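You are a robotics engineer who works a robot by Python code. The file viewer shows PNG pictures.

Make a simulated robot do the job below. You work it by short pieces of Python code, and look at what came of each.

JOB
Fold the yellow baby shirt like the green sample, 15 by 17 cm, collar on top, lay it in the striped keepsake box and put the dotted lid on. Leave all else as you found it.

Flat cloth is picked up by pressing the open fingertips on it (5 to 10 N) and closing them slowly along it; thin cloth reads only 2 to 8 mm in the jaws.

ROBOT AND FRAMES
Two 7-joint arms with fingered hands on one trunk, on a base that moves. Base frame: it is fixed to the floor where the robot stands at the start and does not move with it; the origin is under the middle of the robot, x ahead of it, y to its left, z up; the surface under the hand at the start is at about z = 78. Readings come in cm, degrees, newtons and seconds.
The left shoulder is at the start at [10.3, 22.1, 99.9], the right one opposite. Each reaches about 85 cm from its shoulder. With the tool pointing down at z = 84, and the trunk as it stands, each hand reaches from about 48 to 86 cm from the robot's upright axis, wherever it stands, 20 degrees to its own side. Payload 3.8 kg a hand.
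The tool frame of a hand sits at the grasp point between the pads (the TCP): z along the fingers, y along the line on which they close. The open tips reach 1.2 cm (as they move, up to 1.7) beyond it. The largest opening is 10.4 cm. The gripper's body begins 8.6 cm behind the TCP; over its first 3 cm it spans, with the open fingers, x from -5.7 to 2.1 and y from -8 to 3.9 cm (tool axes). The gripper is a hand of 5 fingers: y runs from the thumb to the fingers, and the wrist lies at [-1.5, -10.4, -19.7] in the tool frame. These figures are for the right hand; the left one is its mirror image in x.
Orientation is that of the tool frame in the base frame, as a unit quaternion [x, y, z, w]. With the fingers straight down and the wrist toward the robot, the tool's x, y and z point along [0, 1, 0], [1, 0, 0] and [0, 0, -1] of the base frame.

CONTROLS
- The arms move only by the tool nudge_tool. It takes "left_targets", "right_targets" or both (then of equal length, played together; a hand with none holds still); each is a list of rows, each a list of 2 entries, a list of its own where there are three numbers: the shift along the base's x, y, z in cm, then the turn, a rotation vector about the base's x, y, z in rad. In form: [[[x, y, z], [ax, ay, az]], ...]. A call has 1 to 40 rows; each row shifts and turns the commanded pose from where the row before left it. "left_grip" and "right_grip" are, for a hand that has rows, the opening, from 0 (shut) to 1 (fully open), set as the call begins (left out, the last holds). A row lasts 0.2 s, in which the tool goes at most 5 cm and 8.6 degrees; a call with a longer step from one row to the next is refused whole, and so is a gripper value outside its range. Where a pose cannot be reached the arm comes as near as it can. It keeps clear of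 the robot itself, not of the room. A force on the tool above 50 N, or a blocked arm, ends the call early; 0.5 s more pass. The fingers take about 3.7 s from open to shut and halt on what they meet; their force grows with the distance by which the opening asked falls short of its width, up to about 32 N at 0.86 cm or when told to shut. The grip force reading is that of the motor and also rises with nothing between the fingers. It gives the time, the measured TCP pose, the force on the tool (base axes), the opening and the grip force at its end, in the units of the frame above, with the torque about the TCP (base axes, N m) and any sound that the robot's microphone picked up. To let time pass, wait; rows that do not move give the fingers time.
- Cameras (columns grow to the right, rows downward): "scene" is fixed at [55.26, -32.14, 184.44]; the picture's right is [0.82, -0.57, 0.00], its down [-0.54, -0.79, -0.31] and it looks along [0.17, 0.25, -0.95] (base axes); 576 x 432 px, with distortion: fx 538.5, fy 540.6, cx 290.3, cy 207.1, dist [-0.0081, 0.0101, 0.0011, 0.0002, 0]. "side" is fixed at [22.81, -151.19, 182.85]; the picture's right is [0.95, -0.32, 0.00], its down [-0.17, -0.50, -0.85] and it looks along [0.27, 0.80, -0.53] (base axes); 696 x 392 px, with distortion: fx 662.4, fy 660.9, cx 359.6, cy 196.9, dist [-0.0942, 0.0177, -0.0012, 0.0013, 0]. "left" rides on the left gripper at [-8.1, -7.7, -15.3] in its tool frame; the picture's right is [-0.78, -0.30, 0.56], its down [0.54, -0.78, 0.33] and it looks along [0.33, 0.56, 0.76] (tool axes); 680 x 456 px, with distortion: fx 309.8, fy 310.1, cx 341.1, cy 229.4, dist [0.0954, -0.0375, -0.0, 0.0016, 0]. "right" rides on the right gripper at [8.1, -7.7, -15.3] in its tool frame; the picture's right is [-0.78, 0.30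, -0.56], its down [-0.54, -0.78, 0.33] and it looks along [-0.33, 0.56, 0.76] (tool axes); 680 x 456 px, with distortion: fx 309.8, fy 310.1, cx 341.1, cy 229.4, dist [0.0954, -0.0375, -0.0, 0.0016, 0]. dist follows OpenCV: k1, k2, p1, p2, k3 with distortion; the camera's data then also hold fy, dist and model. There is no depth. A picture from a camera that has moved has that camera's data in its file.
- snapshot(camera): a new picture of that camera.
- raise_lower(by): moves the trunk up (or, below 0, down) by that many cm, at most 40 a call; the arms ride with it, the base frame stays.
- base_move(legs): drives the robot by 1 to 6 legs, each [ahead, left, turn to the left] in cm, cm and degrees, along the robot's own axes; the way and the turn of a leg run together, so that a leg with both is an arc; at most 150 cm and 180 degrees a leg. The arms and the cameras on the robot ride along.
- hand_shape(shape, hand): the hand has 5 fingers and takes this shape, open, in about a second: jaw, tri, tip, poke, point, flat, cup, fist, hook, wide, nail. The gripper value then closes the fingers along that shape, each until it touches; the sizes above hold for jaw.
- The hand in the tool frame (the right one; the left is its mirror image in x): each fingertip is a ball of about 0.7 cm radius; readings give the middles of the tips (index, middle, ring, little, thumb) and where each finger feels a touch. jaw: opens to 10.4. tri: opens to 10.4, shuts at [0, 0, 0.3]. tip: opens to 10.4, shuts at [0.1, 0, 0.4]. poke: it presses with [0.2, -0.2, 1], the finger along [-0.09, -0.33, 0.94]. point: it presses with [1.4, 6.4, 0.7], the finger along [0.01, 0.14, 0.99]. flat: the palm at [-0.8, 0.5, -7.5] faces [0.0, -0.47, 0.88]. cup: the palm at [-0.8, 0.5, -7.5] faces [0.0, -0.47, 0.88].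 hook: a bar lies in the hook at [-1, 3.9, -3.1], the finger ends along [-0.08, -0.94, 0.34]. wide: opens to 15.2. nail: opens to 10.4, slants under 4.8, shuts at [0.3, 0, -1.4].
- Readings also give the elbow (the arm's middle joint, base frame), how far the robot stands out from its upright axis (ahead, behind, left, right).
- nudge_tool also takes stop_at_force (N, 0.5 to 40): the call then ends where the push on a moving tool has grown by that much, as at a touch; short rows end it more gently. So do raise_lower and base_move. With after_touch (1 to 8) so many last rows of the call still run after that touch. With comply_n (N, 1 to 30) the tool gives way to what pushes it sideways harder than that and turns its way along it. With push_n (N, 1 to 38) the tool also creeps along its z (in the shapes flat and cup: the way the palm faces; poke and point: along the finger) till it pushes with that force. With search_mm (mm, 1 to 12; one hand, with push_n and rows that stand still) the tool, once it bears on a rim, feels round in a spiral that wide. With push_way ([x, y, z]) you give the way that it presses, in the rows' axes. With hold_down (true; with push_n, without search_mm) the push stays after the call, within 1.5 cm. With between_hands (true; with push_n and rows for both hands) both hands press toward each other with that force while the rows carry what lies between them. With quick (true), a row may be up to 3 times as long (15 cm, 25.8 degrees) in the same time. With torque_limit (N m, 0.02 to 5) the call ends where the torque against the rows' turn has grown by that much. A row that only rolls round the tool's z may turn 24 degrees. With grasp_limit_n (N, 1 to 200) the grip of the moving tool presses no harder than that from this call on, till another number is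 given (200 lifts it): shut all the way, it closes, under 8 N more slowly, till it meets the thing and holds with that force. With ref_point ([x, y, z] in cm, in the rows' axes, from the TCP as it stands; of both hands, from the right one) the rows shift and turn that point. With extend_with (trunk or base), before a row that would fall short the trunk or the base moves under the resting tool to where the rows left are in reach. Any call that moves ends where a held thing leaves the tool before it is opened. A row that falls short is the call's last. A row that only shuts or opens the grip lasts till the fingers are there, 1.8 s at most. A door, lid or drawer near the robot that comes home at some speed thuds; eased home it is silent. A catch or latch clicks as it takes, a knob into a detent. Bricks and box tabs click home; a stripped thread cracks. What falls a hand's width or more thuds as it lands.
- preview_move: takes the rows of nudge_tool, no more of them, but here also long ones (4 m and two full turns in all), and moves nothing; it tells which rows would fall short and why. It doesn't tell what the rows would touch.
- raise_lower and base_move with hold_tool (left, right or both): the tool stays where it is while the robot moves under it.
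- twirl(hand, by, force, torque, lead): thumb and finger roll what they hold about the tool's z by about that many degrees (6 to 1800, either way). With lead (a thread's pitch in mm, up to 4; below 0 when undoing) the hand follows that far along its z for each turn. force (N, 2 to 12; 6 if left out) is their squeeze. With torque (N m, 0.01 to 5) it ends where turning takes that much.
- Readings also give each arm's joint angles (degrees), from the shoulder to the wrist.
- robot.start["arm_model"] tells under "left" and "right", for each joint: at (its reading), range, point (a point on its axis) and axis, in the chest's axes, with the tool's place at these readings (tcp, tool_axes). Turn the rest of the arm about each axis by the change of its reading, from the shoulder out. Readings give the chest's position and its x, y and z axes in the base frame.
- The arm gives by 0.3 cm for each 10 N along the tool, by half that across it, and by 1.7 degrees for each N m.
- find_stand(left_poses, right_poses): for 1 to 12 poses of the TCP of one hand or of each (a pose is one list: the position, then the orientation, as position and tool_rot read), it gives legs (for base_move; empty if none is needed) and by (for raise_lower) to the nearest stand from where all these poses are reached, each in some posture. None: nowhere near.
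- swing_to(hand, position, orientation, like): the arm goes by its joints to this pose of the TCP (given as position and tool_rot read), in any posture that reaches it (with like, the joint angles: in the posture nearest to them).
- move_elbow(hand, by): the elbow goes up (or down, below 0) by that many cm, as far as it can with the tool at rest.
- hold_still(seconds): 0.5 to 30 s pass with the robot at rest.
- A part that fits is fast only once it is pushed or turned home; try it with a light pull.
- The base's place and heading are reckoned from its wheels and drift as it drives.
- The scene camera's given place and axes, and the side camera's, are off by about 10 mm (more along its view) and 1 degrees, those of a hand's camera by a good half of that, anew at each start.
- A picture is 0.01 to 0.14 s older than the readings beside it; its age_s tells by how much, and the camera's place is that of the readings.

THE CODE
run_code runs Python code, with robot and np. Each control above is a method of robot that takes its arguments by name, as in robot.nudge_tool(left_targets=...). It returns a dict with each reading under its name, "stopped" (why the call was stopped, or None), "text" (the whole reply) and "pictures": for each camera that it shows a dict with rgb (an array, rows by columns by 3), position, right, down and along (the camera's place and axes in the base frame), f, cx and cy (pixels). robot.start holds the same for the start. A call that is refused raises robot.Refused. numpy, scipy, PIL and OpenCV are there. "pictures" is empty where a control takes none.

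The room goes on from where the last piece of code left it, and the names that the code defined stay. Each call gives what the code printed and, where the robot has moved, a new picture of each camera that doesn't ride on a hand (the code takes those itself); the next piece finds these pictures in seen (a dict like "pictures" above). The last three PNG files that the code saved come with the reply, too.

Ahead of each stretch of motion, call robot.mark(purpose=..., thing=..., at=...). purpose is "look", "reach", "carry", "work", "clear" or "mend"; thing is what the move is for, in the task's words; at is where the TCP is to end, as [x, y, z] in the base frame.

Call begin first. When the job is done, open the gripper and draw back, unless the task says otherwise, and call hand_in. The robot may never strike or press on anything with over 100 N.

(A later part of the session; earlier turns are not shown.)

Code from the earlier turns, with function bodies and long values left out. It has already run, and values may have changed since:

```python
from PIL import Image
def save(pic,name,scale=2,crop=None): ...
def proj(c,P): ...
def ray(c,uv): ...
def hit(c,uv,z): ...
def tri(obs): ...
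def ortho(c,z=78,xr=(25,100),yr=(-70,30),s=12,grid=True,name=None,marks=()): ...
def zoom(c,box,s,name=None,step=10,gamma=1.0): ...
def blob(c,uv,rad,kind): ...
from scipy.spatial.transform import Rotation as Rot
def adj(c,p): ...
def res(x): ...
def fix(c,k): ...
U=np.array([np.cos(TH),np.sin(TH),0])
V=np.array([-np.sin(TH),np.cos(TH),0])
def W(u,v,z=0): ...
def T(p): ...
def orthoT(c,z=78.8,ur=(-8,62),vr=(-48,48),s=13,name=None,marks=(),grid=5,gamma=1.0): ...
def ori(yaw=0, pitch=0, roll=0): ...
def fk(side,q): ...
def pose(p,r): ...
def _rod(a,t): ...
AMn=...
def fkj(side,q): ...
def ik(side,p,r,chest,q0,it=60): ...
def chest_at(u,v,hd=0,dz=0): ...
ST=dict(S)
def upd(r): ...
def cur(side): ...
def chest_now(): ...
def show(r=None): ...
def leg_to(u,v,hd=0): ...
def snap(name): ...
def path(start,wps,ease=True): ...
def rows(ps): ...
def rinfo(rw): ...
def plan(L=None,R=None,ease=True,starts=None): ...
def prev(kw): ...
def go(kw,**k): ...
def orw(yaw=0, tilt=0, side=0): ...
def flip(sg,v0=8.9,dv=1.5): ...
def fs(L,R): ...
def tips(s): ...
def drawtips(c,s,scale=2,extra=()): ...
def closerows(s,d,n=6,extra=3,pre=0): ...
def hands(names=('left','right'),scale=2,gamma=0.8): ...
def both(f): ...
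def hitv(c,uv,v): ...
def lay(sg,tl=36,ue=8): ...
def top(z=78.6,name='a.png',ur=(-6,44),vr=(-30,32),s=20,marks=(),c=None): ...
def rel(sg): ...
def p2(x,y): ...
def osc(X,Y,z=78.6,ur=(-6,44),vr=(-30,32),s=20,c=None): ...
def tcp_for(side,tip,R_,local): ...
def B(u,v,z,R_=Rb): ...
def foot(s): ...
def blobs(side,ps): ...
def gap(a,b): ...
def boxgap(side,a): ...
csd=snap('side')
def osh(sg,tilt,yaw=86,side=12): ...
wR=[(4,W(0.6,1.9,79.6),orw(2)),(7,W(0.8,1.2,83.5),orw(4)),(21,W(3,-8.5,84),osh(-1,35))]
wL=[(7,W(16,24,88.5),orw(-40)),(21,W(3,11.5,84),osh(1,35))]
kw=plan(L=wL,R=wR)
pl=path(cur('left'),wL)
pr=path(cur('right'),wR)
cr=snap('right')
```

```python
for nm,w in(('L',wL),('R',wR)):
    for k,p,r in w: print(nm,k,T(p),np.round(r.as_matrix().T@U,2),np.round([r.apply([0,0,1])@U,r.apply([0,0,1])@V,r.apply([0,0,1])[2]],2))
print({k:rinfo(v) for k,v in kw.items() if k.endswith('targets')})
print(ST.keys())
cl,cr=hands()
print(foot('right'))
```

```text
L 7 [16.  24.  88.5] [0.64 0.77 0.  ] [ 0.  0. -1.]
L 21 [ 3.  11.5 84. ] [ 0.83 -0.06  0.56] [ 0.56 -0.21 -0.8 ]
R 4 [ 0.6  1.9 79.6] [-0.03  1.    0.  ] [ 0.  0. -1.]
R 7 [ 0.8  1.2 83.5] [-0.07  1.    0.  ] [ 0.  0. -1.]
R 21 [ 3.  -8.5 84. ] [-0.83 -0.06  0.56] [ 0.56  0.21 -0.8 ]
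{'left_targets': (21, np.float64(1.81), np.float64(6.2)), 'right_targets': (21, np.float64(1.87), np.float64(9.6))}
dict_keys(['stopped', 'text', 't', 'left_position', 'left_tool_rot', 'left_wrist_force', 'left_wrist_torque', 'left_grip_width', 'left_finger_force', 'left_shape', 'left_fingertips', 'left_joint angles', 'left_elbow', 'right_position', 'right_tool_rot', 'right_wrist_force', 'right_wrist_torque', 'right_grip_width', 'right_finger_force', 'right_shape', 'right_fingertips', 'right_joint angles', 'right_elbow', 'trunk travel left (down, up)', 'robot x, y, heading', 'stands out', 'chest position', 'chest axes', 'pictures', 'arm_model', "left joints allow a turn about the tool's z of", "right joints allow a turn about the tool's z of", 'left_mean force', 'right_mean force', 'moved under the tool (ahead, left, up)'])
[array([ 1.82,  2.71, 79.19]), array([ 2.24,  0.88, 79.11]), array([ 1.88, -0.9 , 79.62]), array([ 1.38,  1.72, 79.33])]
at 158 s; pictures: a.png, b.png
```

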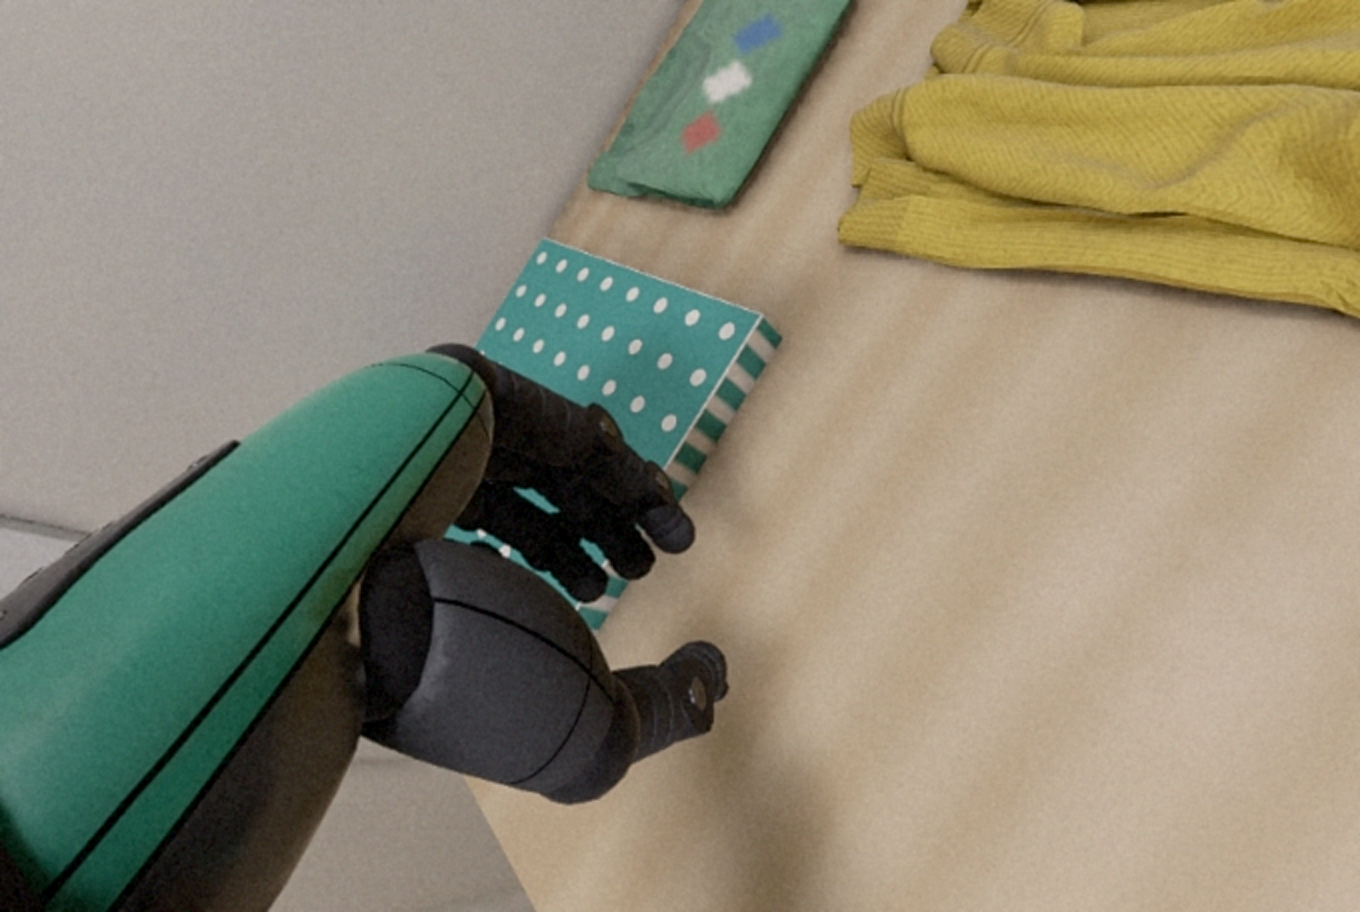

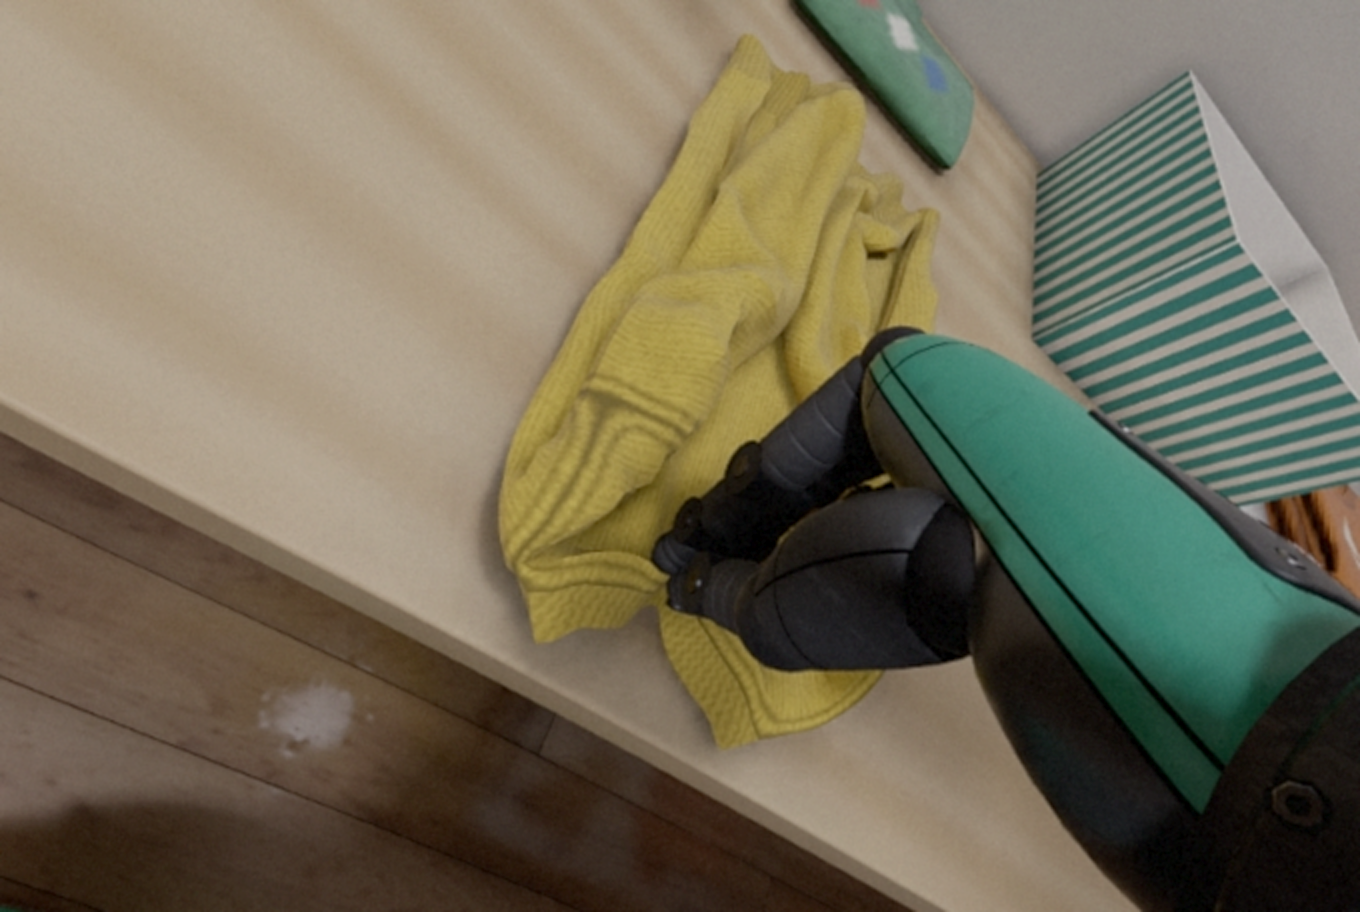

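```python
wL=[(8,W(16,24,88.5),wL[0][2]),(25,W(3,11.5,84),osh(1,35))]
wR=[(4,W(0.6,1.9,79.6),wR[0][2]),(7,W(0.8,1.2,83.5),wR[1][2]),(25,W(3,-8.5,84),osh(-1,35))]
kw=plan(L=wL,R=wR); r=prev(kw)
PL=path(cur('left'),wL); PR=path(cur('right'),wR)
print(np.round([gap(a,b) for a,b in zip(PL,PR)],1))
if 'every row is in reach' in r['text'] and rinfo(kw['right_targets'])[2]<8.5:
    robot.mark(purpose='reach',thing='shoulder corners of the yellow baby shirt',at=[float(x) for x in W(3,-8.5,84)])
    go(kw,left_grip=0.27,right_grip=0.27)
    cl,cr=hands(); top(name='t.png',ur=(-8,40),vr=(-22,26),s=22)
```

```text
{'left_targets': (25, np.float64(1.49), np.float64(5.1)), 'right_targets': (25, np.float64(1.88), np.float64(7.4))}
every row is in reach
left fingertips at the last pose, as now bent (base frame): [[40.7, -6.0, 83.8], [42.1, -5.7, 84.8], [43.3, -5.3, 86.0], [43.8, -5.2, 87.9], [40.8, -1.9, 83.5]]
right fingertips at the last pose, as now bent (base frame): [[43.4, -23.5, 83.3], [44.8, -23.1, 84.3], [46.1, -23.5, 85.5], [46.6, -23.6, 87.4], [44.1, -24.0, 83.8]]
[17.5 17.5 17.5 17.5 17.2 16.4 15.5 15.  15.1 15.3 15.8 16.3 17.1 16.6 15.5 14.4 13.5 12.8 12.3 11.9 11.7 11.6 11.6 11.7 11.6 11.6]
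stopped: None t 167.3 
left T [ 3.04 11.53 84.06] F [0.6, -1.0, 0.2] w 2.98 gf 0.0 q [ 75.  80. -75. 137.  86. -25. -52.] elb [-26.61  51.38 102.8 ]
right T [ 3.03 -8.5  83.99] F [0.4, 0.0, 0.1] w 2.76 gf 0.0 q [ 81.  79. -81. 137.  82. -24. -48.] elb [-25.54 -49.18 102.89]
at 167 s; pictures: scene, side, a.png, b.png, t.png
```

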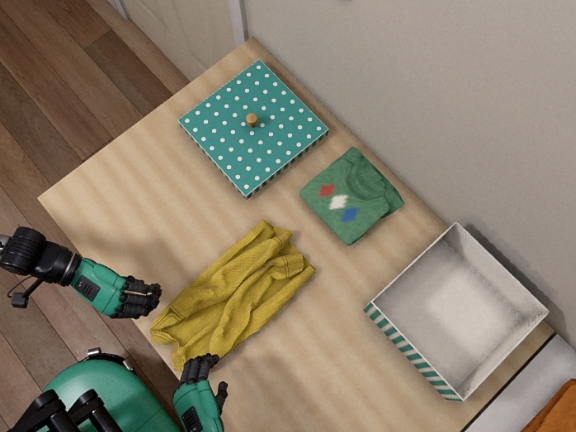

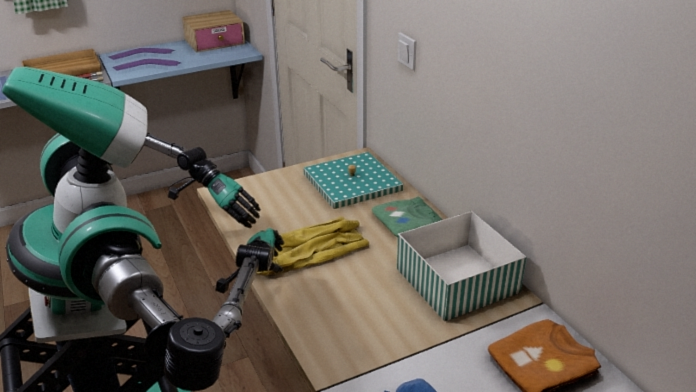

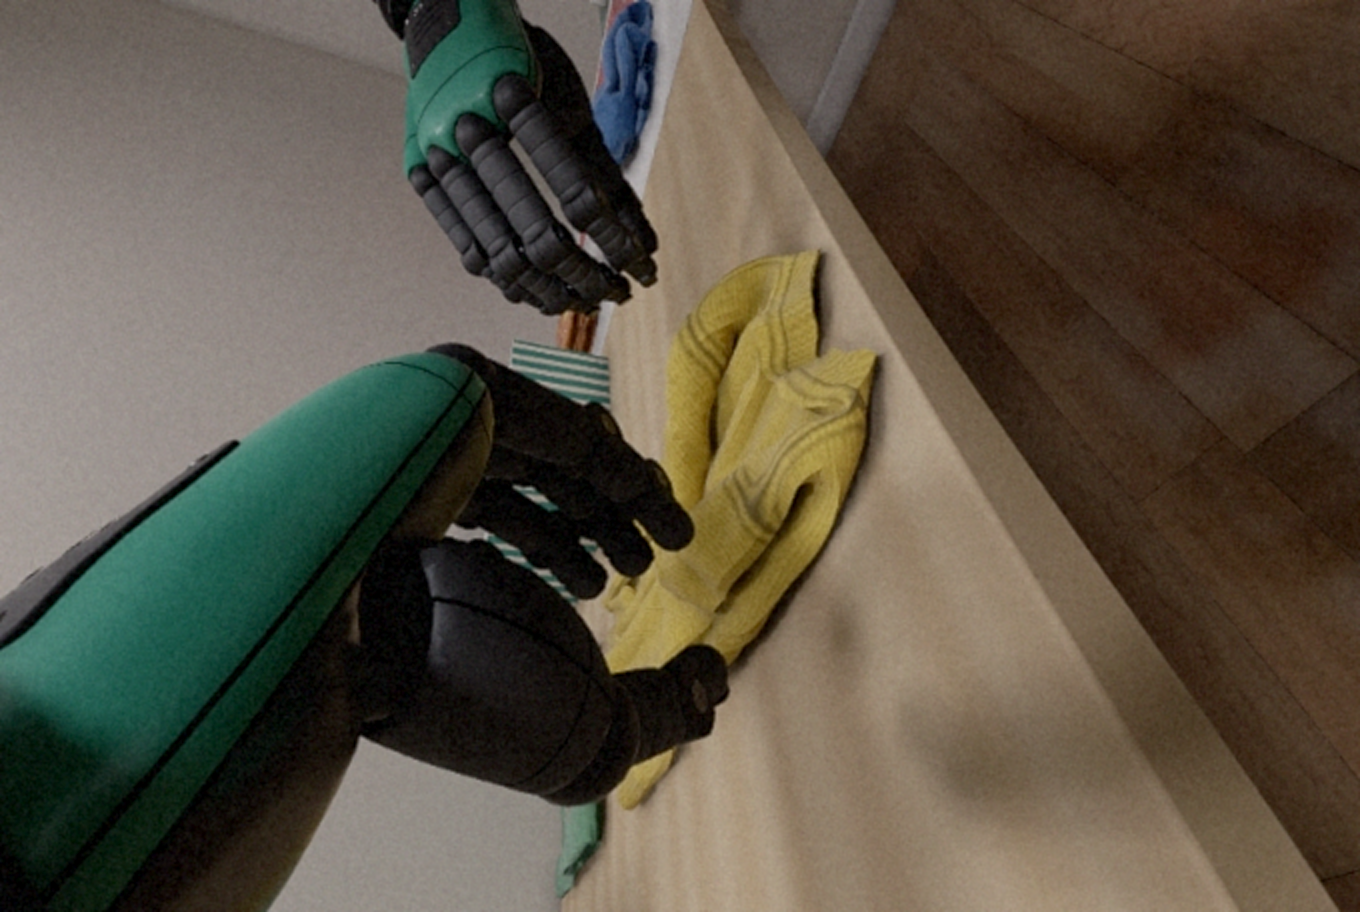

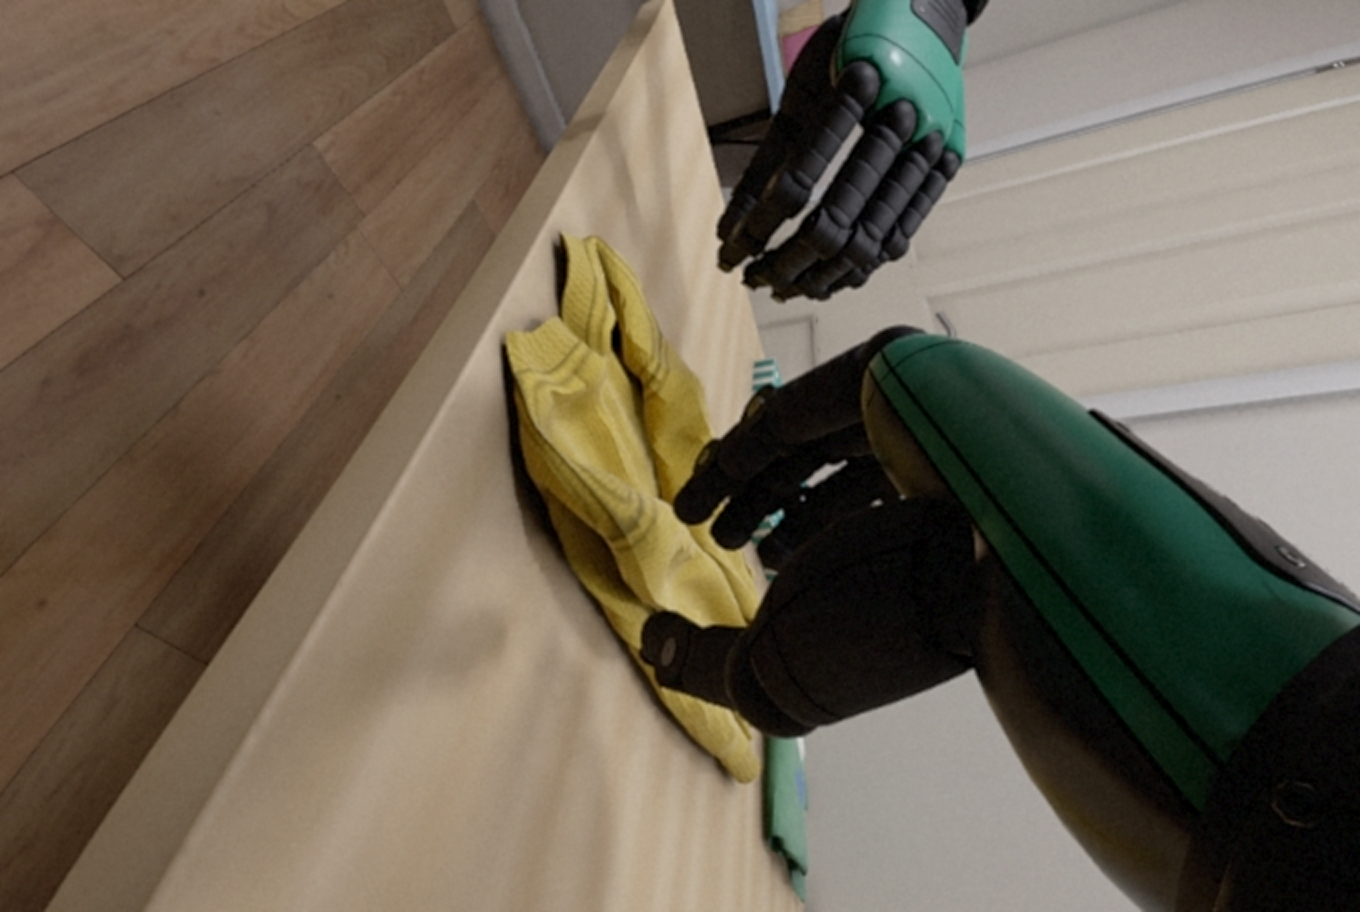

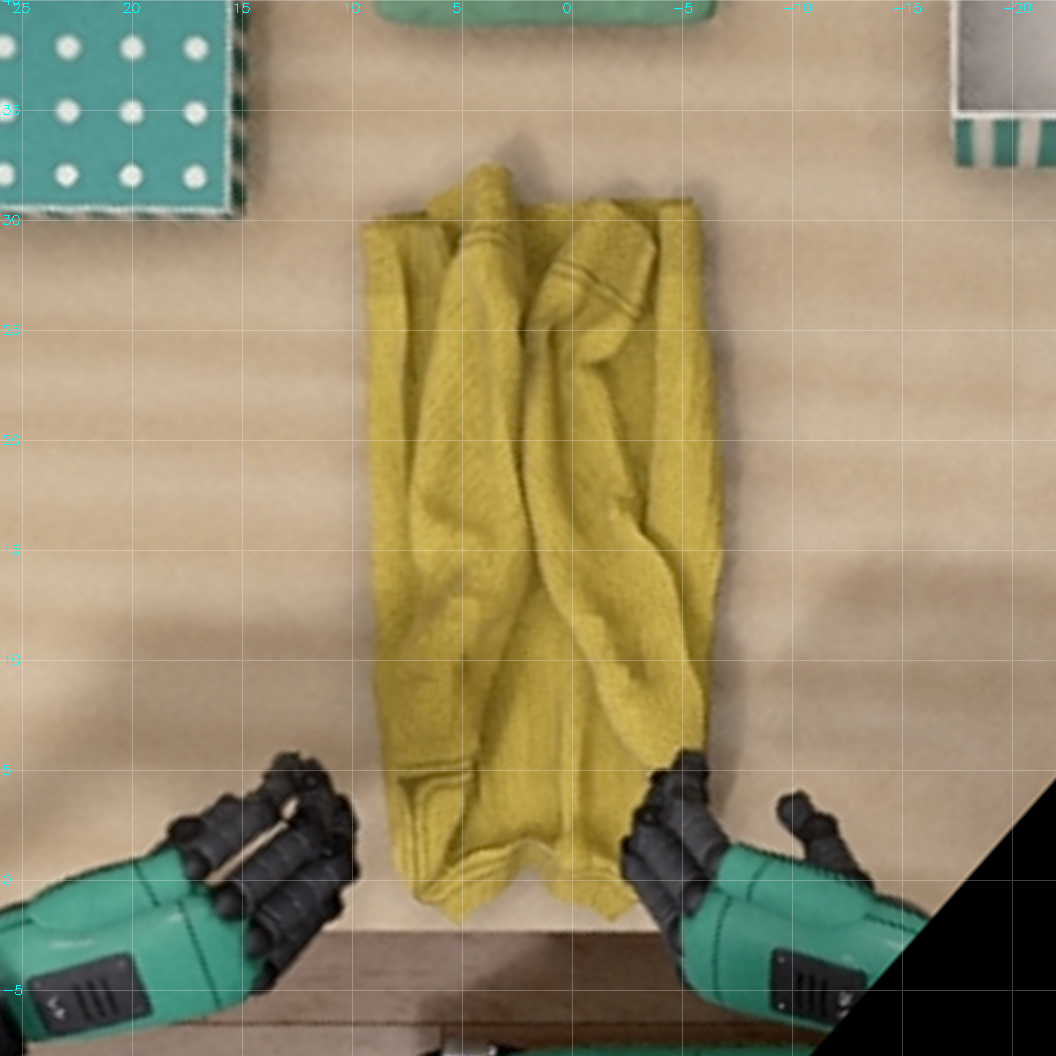

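```python
a=orthoT(cl,z=78.2,ur=(-5,15),vr=(-10,14),s=36,grid=2,gamma=0.8)
b=orthoT(cr,z=78.2,ur=(-5,15),vr=(-10,14),s=36,grid=2,gamma=0.8)
Image.fromarray(np.hstack([a,b])).save('a.png')
sc=snap('scene'); orthoT(sc,z=78.8,ur=(-5,15),vr=(-10,14),s=45,grid=2,gamma=0.8,name='b.png')
print(foot('left'),foot('right')); print(T(cl['position']),T(cr['position']),T(sc['position']))
```

```text
[array([ 2.67,  9.42, 83.8 ]), array([ 4.16,  9.49, 84.73]), array([ 5.3 ,  9.64, 86.01]), array([ 3.26, 13.58, 83.3 ])] [array([ 2.62, -6.3 , 83.79]), array([ 4.03, -6.47, 84.72]), array([ 5.2 , -6.56, 86.05]), array([  3.29, -10.56,  83.31])]
[-11.86  21.22  89.81] [-12.19 -18.92  89.98] [ 13.21 -18.8  184.41]
at 167 s; pictures: a.png, b.png
```

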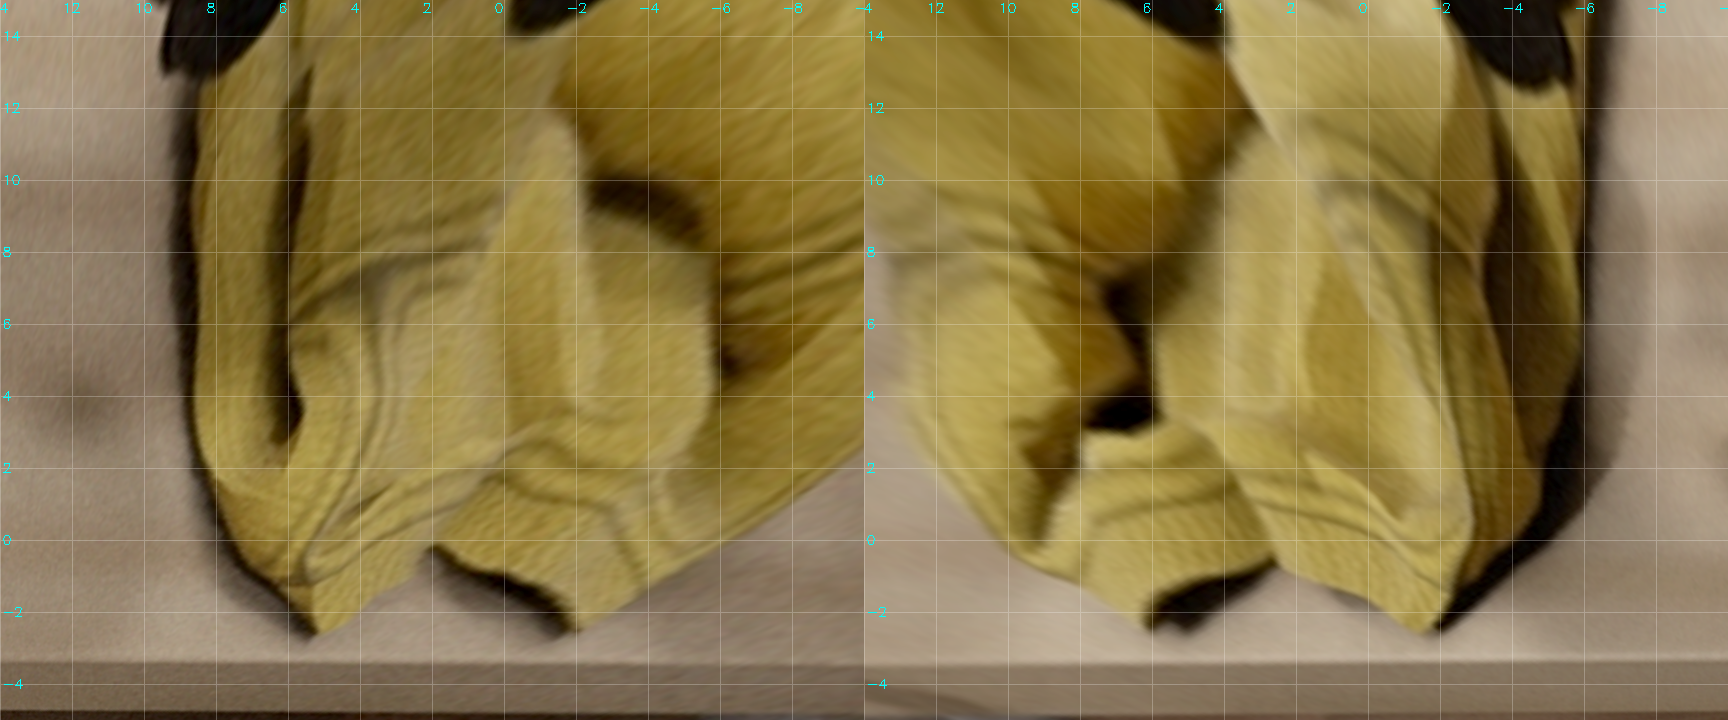

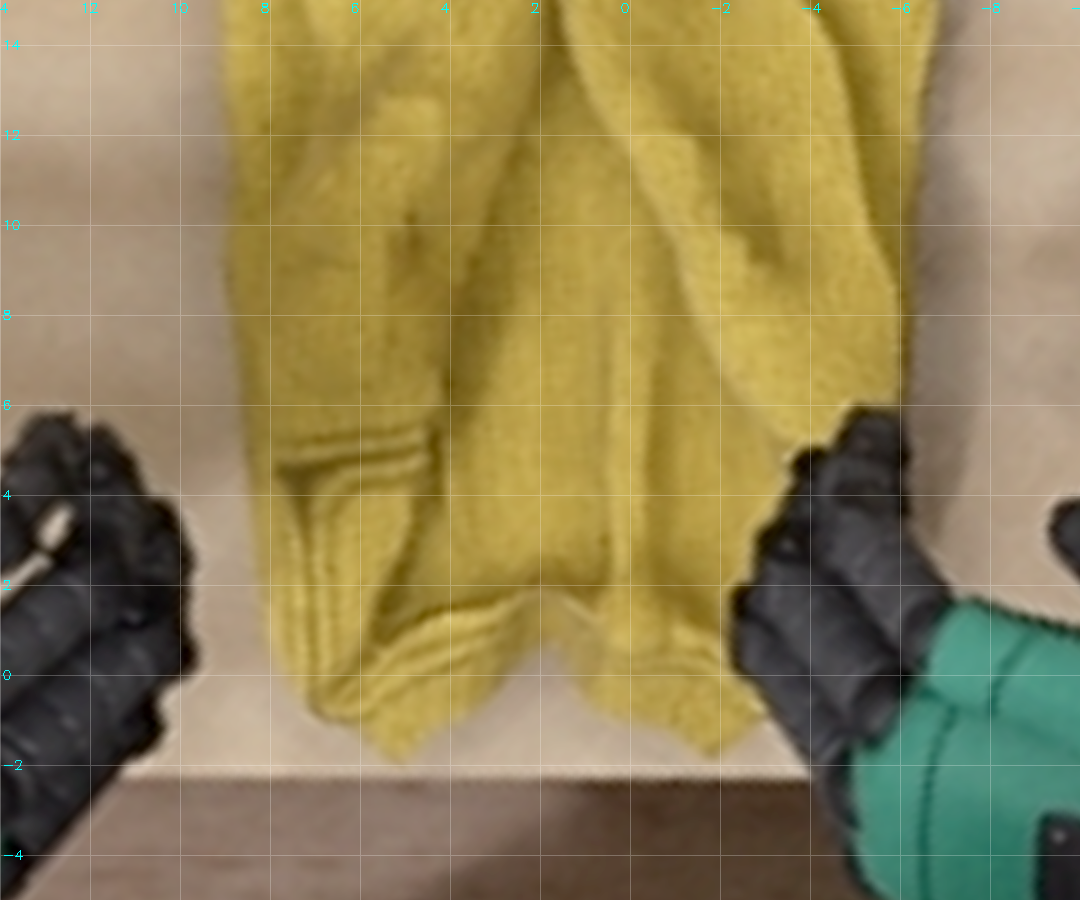

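```python
vL,vR=6.8,-4.05
for t in (35,40,45,50):
    w=lambda sg:[(5,W(2.0,(vL+0.4 if sg>0 else vR-0.4),82.8),osh(sg,t)),(10,W(1.8,vL if sg>0 else vR,79.6),osh(sg,t))]
    kw=plan(**both(w)); r=robot.preview_move(**kw); print(t,r['text'][:200].split('\n')[0],round(gap(w(1)[-1][1:],w(-1)[-1][1:]),1))
q0={s:np.array(ST[s+'_joint angles']) for s in('left','right')}
print(AMn['right']['rng'].T)
for bu,dz in((-33,0),(-33,5),(-35,0),(-37,0)):
  for t in (-20,-30,-40,-50):
    for side_ in (12,22):
        o=[]
        for s,sg,v in(('left',1,vL),('right',-1,vR)):
            q,e,pts=ik(s,W(25.5,v,84),osh(sg,t,side=side_),chest_at(bu,0.6,0,dz),q0[s],it=120); o.append((round(e,1),np.round(q).astype(int).tolist()))
        print(bu,dz,t,side_,o,round(boxgap('right',(W(25.5,vR,84),osh(-1,t,side=side_))),1))
```

```text
35 every row is in reach 2.5
40 every row is in reach 2.5
45 every row is in reach 2.5
50 every row is in reach 2.5
[[ -66.  -23. -147.    2. -164. -115. -172.]
 [ 170.  147.  147.  144.  164.  115.  172.]]
-33 0 -20 12 [(np.float64(0.0), [91, 31, -60, 69, 116, -85, -41]), (np.float64(0.0), [91, 29, -59, 69, 115, -85, -40])] 4.2
-33 0 -20 22 [(np.float64(0.0), [81, 31, -47, 72, 114, -84, -42]), (np.float64(0.0), [81, 30, -47, 72, 113, -83, -41])] 2.0
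-33 0 -30 12 [(np.float64(0.0), [95, 26, -64, 58, 122, -91, -40]), (np.float64(0.0), [94, 25, -63, 57, 121, -90, -39])] 3.1
-33 0 -30 22 [(np.float64(0.0), [84, 28, -50, 63, 119, -88, -38]), (np.float64(0.0), [84, 27, -50, 63, 117, -87, -38])] 0.8
-33 0 -40 12 [(np.float64(0.0), [98, 21, -69, 45, 129, -97, -39]), (np.float64(0.0), [97, 19, -68, 44, 127, -97, -39])] 1.8
-33 0 -40 22 [(np.float64(0.0), [87, 25, -54, 54, 124, -93, -35]), (np.float64(0.0), [87, 23, -53, 54, 122, -92, -34])] -0.5
-33 0 -50 12 [(np.float64(0.0), [101, 12, -75, 26, 135, -106, -40]), (np.float64(0.0), [100, 10, -74, 25, 134, -105, -40])] 0.4
-33 0 -50 22 [(np.float64(0.0), [90, 21, -58, 43, 129, -98, -32]), (np.float64(0.0), [90, 19, -57, 43, 127, -97, -32])] -2.0
-33 5 -20 12 [(np.float64(0.0), [86, 30, -59, 68, 113, -83, -45]), (np.float64(0.0), [86, 29, -59, 68, 112, -83, -44])] 4.2
-33 5 -20 22 [(np.float64(0.0), [76, 30, -47, 70, 112, -82, -47]), (np.float64(0.0), [76, 29, -47, 70, 111, -81, -46])] 2.0
-33 5 -30 12 [(np.float64(0.0), [90, 25, -63, 56, 119, -89, -44]), (np.float64(0.0), [90, 24, -63, 56, 118, -89, -43])] 3.1
-33 5 -30 22 [(np.float64(0.0), [80, 27, -50, 61, 116, -87, -44]), (np.float64(0.0), [80, 26, -50, 61, 115, -86, -43])] 0.8
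-33 5 -40 12 [(np.float64(0.0), [93, 19, -69, 42, 126, -96, -44]), (np.float64(0.0), [93, 17, -68, 41, 125, -95, -44])] 1.8
-33 5 -40 22 [(np.float64(0.0), [84, 23, -54, 50, 122, -92, -41]), (np.float64(0.0), [84, 22, -54, 50, 120, -91, -40])] -0.5
-33 5 -50 12 [(np.float64(0.1), [98, 5, -76, 12, 133, -108, -49]), (np.float64(0.1), [98, 3, -75, 11, 132, -107, -49])] 0.4
-33 5 -50 22 [(np.float64(0.0), [87, 18, -59, 37, 127, -97, -39]), (np.float64(0.0), [87, 17, -58, 37, 126, -96, -38])] -2.0
-35 0 -20 12 [(np.float64(0.0), [94, 27, -61, 61, 116, -87, -45]), (np.float64(0.0), [94, 26, -61, 61, 115, -86, -44])] 4.2
-35 0 -20 22 [(np.float64(0.0), [85, 28, -49, 65, 114, -85, -45]), (np.float64(0.0), [84, 27, -49, 65, 113, -84, -44])] 2.0
-35 0 -30 12 [(np.float64(0.0), [98, 22, -66, 47, 123, -93, -45]), (np.float64(0.0), [98, 20, -66, 47, 122, -92, -44])] 3.1
-35 0 -30 22 [(np.float64(0.0), [88, 25, -53, 54, 120, -90, -42]), (np.float64(0.0), [88, 23, -52, 54, 118, -89, -41])] 0.8
-35 0 -40 12 [(np.float64(0.0), [102, 13, -73, 28, 130, -102, -46]), (np.float64(0.0), [102, 11, -72, 27, 129, -101, -46])] 1.8
-35 0 -40 22 [(np.float64(0.0), [92, 20, -57, 42, 125, -95, -40]), (np.float64(0.0), [92, 19, -56, 42, 124, -94, -39])] -0.5
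-35 0 -50 12 [(np.float64(1.1), [103, 4, -76, 11, 134, -109, -46]), (np.float64(1.1), [103, 3, -74, 11, 133, -108, -45])] 0.4
-35 0 -50 22 [(np.float64(0.0), [96, 13, -63, 25, 131, -102, -40]), (np.float64(0.0), [96, 11, -61, 25, 129, -101, -39])] -2.0
-37 0 -20 12 [(np.float64(0.0), [97, 23, -63, 51, 117, -89, -49]), (np.float64(0.0), [97, 21, -63, 51, 116, -88, -48])] 4.2
-37 0 -20 22 [(np.float64(0.0), [88, 25, -51, 56, 115, -86, -49]), (np.float64(0.0), [88, 23, -50, 56, 114, -86, -48])] 2.0
-37 0 -30 12 [(np.float64(0.0), [102, 15, -69, 33, 125, -96, -51]), (np.float64(0.0), [102, 13, -69, 32, 123, -96, -50])] 3.1
-37 0 -30 22 [(np.float64(0.0), [93, 20, -55, 43, 121, -92, -47]), (np.float64(0.0), [93, 19, -55, 43, 119, -91, -46])] 0.8
-37 0 -40 12 [(np.float64(0.9), [105, 4, -73, 11, 129, -105, -53]), (np.float64(1.0), [105, 3, -72, 11, 127, -104, -52])] 1.8
-37 0 -40 22 [(np.float64(0.0), [98, 12, -61, 23, 126, -100, -48]), (np.float64(0.0), [98, 10, -60, 23, 125, -99, -47])] -0.5
-37 0 -50 12 [(np.float64(2.6), [105, 1, -77, 4, 134, -109, -49]), (np.float64(2.5), [103, 3, -74, 10, 133, -106, -46])] 0.4
-37 0 -50 22 [(np.float64(1.1), [100, 6, -62, 11, 128, -105, -45]), (np.float64(1.1), [100, 5, -61, 11, 127, -104, -44])] -2.0
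at 167 s; pictures: scene, side
```

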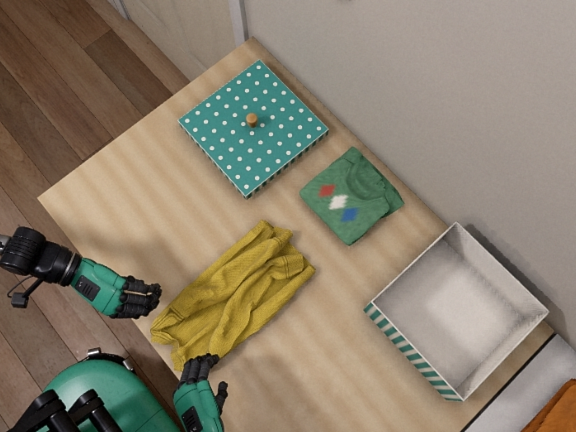

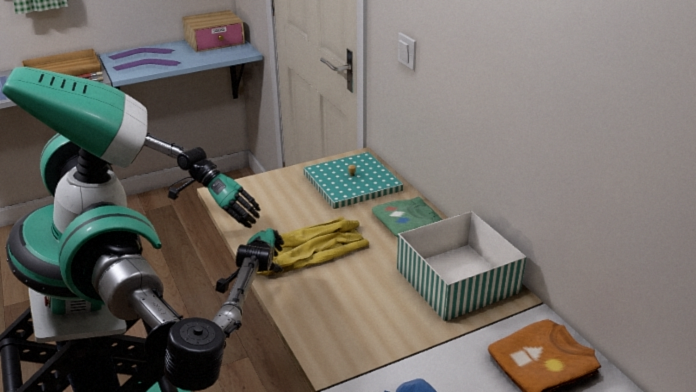

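```python
def vv(sg,d=0): return (vL+d) if sg>0 else (vR-d)
def arcw(sg,k0=0):
    pts=[(4,2.6,82.2,-5,20,0),(9,5.0,86.5,-35,38,0),(14,9.0,89.8,-65,60,0.1),(19,14.0,91.2,-95,82,0.2),(24,19.0,90.2,-122,98,0.3),(29,23.0,87.6,-146,108,0.4),(34,25.5,84.8,-165,114,0.5)]
    return [(k0+k,W(u,vv(sg,d),z),osh(sg,t,yaw=90,side=s)) for k,u,z,t,s,d in pts]
g0={1:(W(1.8,vL,79.1),osh(1,10)),-1:(W(1.8,vR,79.1),osh(-1,10))}
ch=chest_now()
for s,sg in(('left',1),('right',-1)):
    q=q0[s]; q,e,pts=ik(s,*g0[sg],ch,q,it=100); print(s,np.round(q),round(e,1))
    for p,r_ in path(g0[sg],arcw(sg))[2::2]:
        q,e,pts=ik(s,p,r_,ch,q,it=60); A,ra=blobs(s,(p,r_))
        print('  ',T(p),np.round(q),round(e,1),'wr',T(A[2]),'minz',round((A[2:,2]-ra[2:]).min(),1),'cam',T(A[0]),'box',round(boxgap(s,(p,r_)),1))
w=lambda sg:[(4,W(2.0,vv(sg,0.4),82.8),osh(sg,15)),(6,*g0[sg])]+[(6+k,p,r_) for k,p,r_ in arcw(sg)]
kw=plan(**both(w)); r=prev(kw)
print(np.round([gap(a,b) for a,b in zip(path(g0[1],arcw(1)),path(g0[-1],arcw(-1)))],1))
```

```text
left [ 70.  62. -71. 123.  94. -42. -42.] 0.0
   [ 2.06  6.8  80.24] [ 67.  60. -65. 119. 103. -48. -47.] 0.0 wr [ 1.7  21.99 96.61] minz 79.0 cam [-7.44 17.81 92.39] box 32.5
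   [ 2.6  6.8 82.2] [ 60.  54. -53. 111. 112. -60. -50.] 0.0 wr [ 5.4  23.31 96.97] minz 81.0 cam [-4.45 19.27 94.61] box 31.7
   [ 3.36  6.8  83.94] [ 51.  45. -38. 103. 113. -71. -46.] 0.0 wr [ 8.5  24.8  96.11] minz 82.7 cam [-1.53 20.52 96.06] box 30.8
   [ 4.41  6.8  85.71] [ 46.  36. -27.  96. 114. -79. -38.] 0.0 wr [10.78 26.46 94.14] minz 84.5 cam [ 1.34 21.77 96.91] box 30.1
   [ 5.66  6.81 87.26] [ 42.  29. -20.  91. 115. -82. -29.] 0.0 wr [11.85 27.71 92.1 ] minz 85.8 cam [ 3.63 22.76 97.28] box 29.7
   [ 7.24  6.85 88.71] [ 38.  23. -13.  89. 114. -80. -18.] 0.0 wr [11.64 28.7  90.06] minz 85.6 cam [ 5.33 23.61 97.35] box 29.5
   [ 9.   6.9 89.8] [ 34.  19.  -7.  91. 110. -76.  -6.] 0.0 wr [10.4  29.16 88.8 ] minz 84.3 cam [ 6.47 24.   97.56] box 29.5
   [10.92  6.94 90.58] [ 30.  17.  -4.  96. 104. -68.   8.] 0.0 wr [ 8.63 29.06 88.57] minz 84.1 cam [ 7.42 23.96 98.12] box 28.7
   [12.98  6.98 91.12] [ 28.  18.  -5. 101.  97. -59.  25.] 0.0 wr [ 6.9  28.4  89.46] minz 85.0 cam [ 8.51 23.57 99.1 ] box 28.0
   [15.02  7.02 91.14] [ 28.  22.  -8. 105.  86. -53.  46.] 0.0 wr [ 6.04 27.46 91.43] minz 84.7 cam [ 10.11  22.8  100.4 ] box 27.1
   [17.08  7.06 90.76] [ 31.  25. -12. 107.  73. -52.  68.] 0.0 wr [ 6.12 26.3  93.65] minz 84.0 cam [ 12.32  21.93 101.49] box 26.3
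   [19.   7.1 90.2] [ 36.  27. -15. 106.  64. -56.  86.] 0.0 wr [ 7.15 25.16 95.84] minz 83.5 cam [ 15.02  21.18 102.24] box 25.7
   [20.75  7.14 89.34] [ 42.  27. -19. 103.  59. -64.  98.] 0.0 wr [ 9.02 24.13 97.83] minz 82.9 cam [ 18.12  20.45 102.56] box 25.4
   [22.33  7.18 88.17] [ 50.  27. -23.  97.  59. -71. 106.] 0.0 wr [11.49 23.13 99.41] minz 82.4 cam [ 21.4   19.68 102.37] box 25.0
   [23.65  7.22 86.96] [ 58.  28. -30.  90.  62. -75. 112.] 0.0 wr [ 14.34  22.32 100.52] minz 81.8 cam [ 24.67  19.07 101.72] box 24.6
   [24.92  7.27 85.53] [ 68.  28. -40.  79.  69. -78. 116.] 0.0 wr [ 17.75  21.48 101.19] minz 81.3 cam [ 28.2   18.44 100.48] box 24.3
   [25.5  7.3 84.8] [ 75.  29. -48.  73.  75. -78. 117.] 0.0 wr [ 19.52  21.07 101.33] minz 81.0 cam [29.89 18.15 99.7 ] box 24.1
right [ 74.  62. -75. 123.  93. -41. -40.] 0.0
   [ 2.06 -4.05 80.24] [ 70.  60. -69. 119. 103. -46. -46.] 0.0 wr [  1.71 -19.25  96.59] minz 79.0 cam [ -7.43 -15.08  92.37] box 25.8
   [ 2.6  -4.05 82.2 ] [ 62.  54. -55. 111. 112. -58. -50.] 0.0 wr [  5.4  -20.56  96.97] minz 81.0 cam [ -4.45 -16.52  94.61] box 23.2
   [ 3.36 -4.05 83.94] [ 52.  45. -40. 103. 113. -70. -45.] 0.0 wr [  8.49 -22.04  96.12] minz 82.7 cam [ -1.53 -17.76  96.07] box 20.0
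   [ 4.41 -4.05 85.71] [ 46.  35. -28.  96. 114. -78. -38.] 0.0 wr [ 10.79 -23.72  94.12] minz 84.5 cam [  1.35 -19.03  96.89] box 17.3
   [ 5.66 -4.06 87.26] [ 43.  29. -21.  91. 114. -81. -29.] 0.0 wr [ 11.85 -24.96  92.09] minz 85.8 cam [  3.63 -20.01  97.28] box 15.9
   [ 7.24 -4.1  88.71] [ 38.  23. -13.  89. 113. -80. -18.] 0.0 wr [ 11.69 -25.95  89.93] minz 85.4 cam [  5.37 -20.92  97.24] box 15.8
   [ 9.   -4.15 89.8 ] [ 34.  19.  -8.  92. 109. -75.  -6.] 0.0 wr [ 10.4  -26.41  88.8 ] minz 84.3 cam [  6.47 -21.25  97.56] box 15.6
   [10.92 -4.19 90.58] [ 30.  17.  -5.  97. 103. -67.   9.] 0.0 wr [  8.56 -26.34  89.01] minz 84.5 cam [  7.37 -21.05  98.46] box 14.9
   [12.98 -4.23 91.12] [ 28.  19.  -6. 102.  95. -58.  27.] 0.0 wr [  6.88 -25.67  89.84] minz 85.2 cam [  8.5  -20.67  99.39] box 14.3
   [15.02 -4.27 91.14] [ 28.  21.  -8. 105.  86. -51.  46.] 0.0 wr [  6.03 -24.71  91.08] minz 84.6 cam [ 10.09 -20.2  100.14] box 13.2
   [17.08 -4.31 90.76] [ 31.  25. -12. 107.  73. -50.  69.] 0.0 wr [  6.08 -23.56  93.36] minz 83.9 cam [ 12.27 -19.33 101.27] box 12.2
   [19.   -4.35 90.2 ] [ 36.  26. -16. 106.  63. -56.  87.] 0.0 wr [  7.15 -22.41  95.84] minz 83.5 cam [ 15.02 -18.43 102.24] box 11.0
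   [20.75 -4.39 89.34] [ 43.  26. -19. 103.  58. -64.  98.] 0.0 wr [  9.03 -21.37  97.86] minz 83.0 cam [ 18.12 -17.67 102.59] box 9.8
   [22.33 -4.43 88.17] [ 50.  26. -24.  97.  57. -71. 107.] 0.0 wr [ 11.49 -20.38  99.42] minz 82.4 cam [ 21.4  -16.93 102.38] box 8.6
   [23.65 -4.47 86.96] [ 58.  26. -30.  90.  61. -76. 112.] 0.0 wr [ 14.34 -19.57 100.52] minz 81.8 cam [ 24.67 -16.31 101.72] box 7.4
   [24.92 -4.53 85.53] [ 68.  27. -40.  79.  68. -78. 116.] 0.0 wr [ 17.75 -18.73 101.19] minz 81.3 cam [ 28.2  -15.69 100.48] box 6.2
   [25.5  -4.55 84.8 ] [ 75.  28. -48.  73.  74. -78. 118.] 0.0 wr [ 19.52 -18.32 101.33] minz 81.0 cam [ 29.89 -15.4   99.7 ] box 5.6
{'left_targets': (40, np.float64(2.02), np.float64(7.7)), 'right_targets': (40, np.float64(2.01), np.float64(7.7))}
every row is in reach
left fingertips at the last pose, as now bent (base frame): [[64.7, -4.1, 82.9], [63.1, -4.4, 82.5], [61.4, -4.3, 82.2], [59.6, -3.3, 82.1], [63.3, -6.0, 86.6]]
right fingertips at the last pose, as now bent (base frame): [[66.6, -16.8, 82.9], [64.9, -17.1, 82.5], [63.4, -17.7, 82.1], [62.0, -19.1, 82.1], [64.7, -15.4, 86.6]]
[2.5 2.6 3.  3.4 3.8 4.3 4.5 4.6 4.8 4.9 5.2 5.4 5.8 6.1 6.4 6.8 7.2 7.6 8.  8.4 8.7 8.9 9.  9.  9.  9.1 9.1 9.2 9.2 9.3 9.3 9.4 9.4 9.4 9.5]
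at 167 s; pictures: scene, side
```

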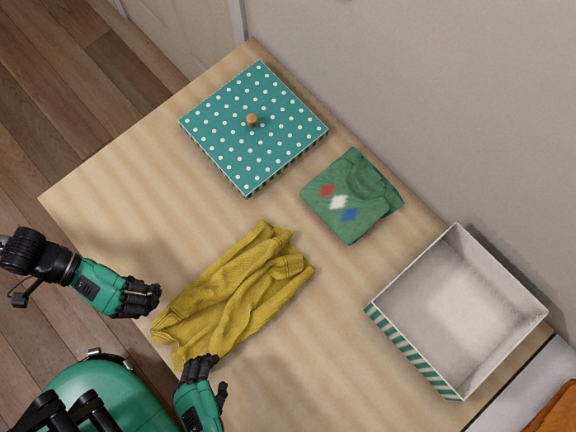

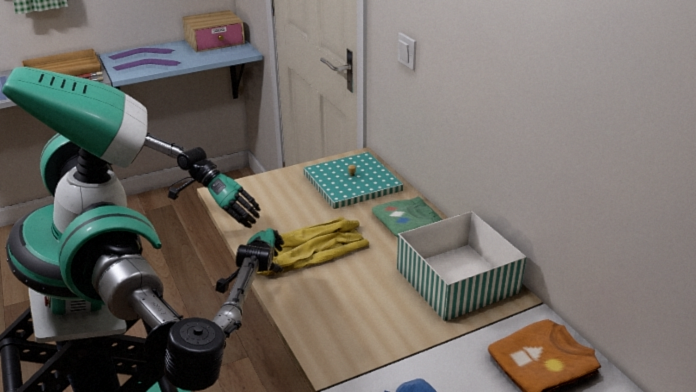

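```python
w=lambda sg:[(6,W(2.0,vv(sg,0.3),82.8),osh(sg,13)),(11,W(1.8,vv(sg),79.45),osh(sg,10))]
kw=plan(**both(w)); r=prev(kw)
if 'every row is in reach' in r['text']:
    robot.mark(purpose='reach',thing='shoulder corners of the yellow baby shirt',at=[float(x) for x in W(1.8,vR,79.2)])
    go(kw)
    print(foot('left'),foot('right'))
    cl,cr=hands(); top(name='t.png',ur=(-8,40),vr=(-22,26),s=22)
```

```text
{'left_targets': (11, np.float64(1.11), np.float64(5.2)), 'right_targets': (11, np.float64(1.04), np.float64(5.1))}
every row is in reach
left fingertips at the last pose, as now bent (base frame): [[40.2, -11.0, 79.4], [41.8, -10.6, 79.7], [43.4, -10.2, 80.2], [44.6, -9.8, 81.8], [40.0, -6.7, 78.7]]
right fingertips at the last pose, as now bent (base frame): [[41.1, -17.4, 79.4], [42.8, -17.3, 79.7], [44.4, -17.1, 80.4], [45.7, -17.2, 81.8], [42.2, -21.6, 78.7]]
stopped: None t 170.0 
left T [ 1.75  6.79 79.46] F [0.0, -0.2, 0.0] w 2.98 gf 0.2 q [ 79.  63. -80. 124.  96. -40. -42.] elb [-19.23  47.94  99.68]
right T [ 1.75 -4.05 79.5 ] F [-0.1, -0.1, 2.1] w 2.76 gf 0.0 q [ 83.  63. -84. 124.  97. -37. -41.] elb [-18.57 -45.78 100.4 ]
[array([ 1.3 ,  4.68, 79.37]), array([ 3.05,  4.74, 79.57]), array([ 4.63,  4.88, 80.25]), array([ 1.64,  8.85, 78.69])] [array([ 1.29, -1.85, 79.5 ]), array([ 2.96, -2.02, 79.75]), array([ 4.58, -2.11, 80.47]), array([ 1.72, -6.11, 78.77])]
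at 170 s; pictures: scene, side, a.png, b.png, t.png
```

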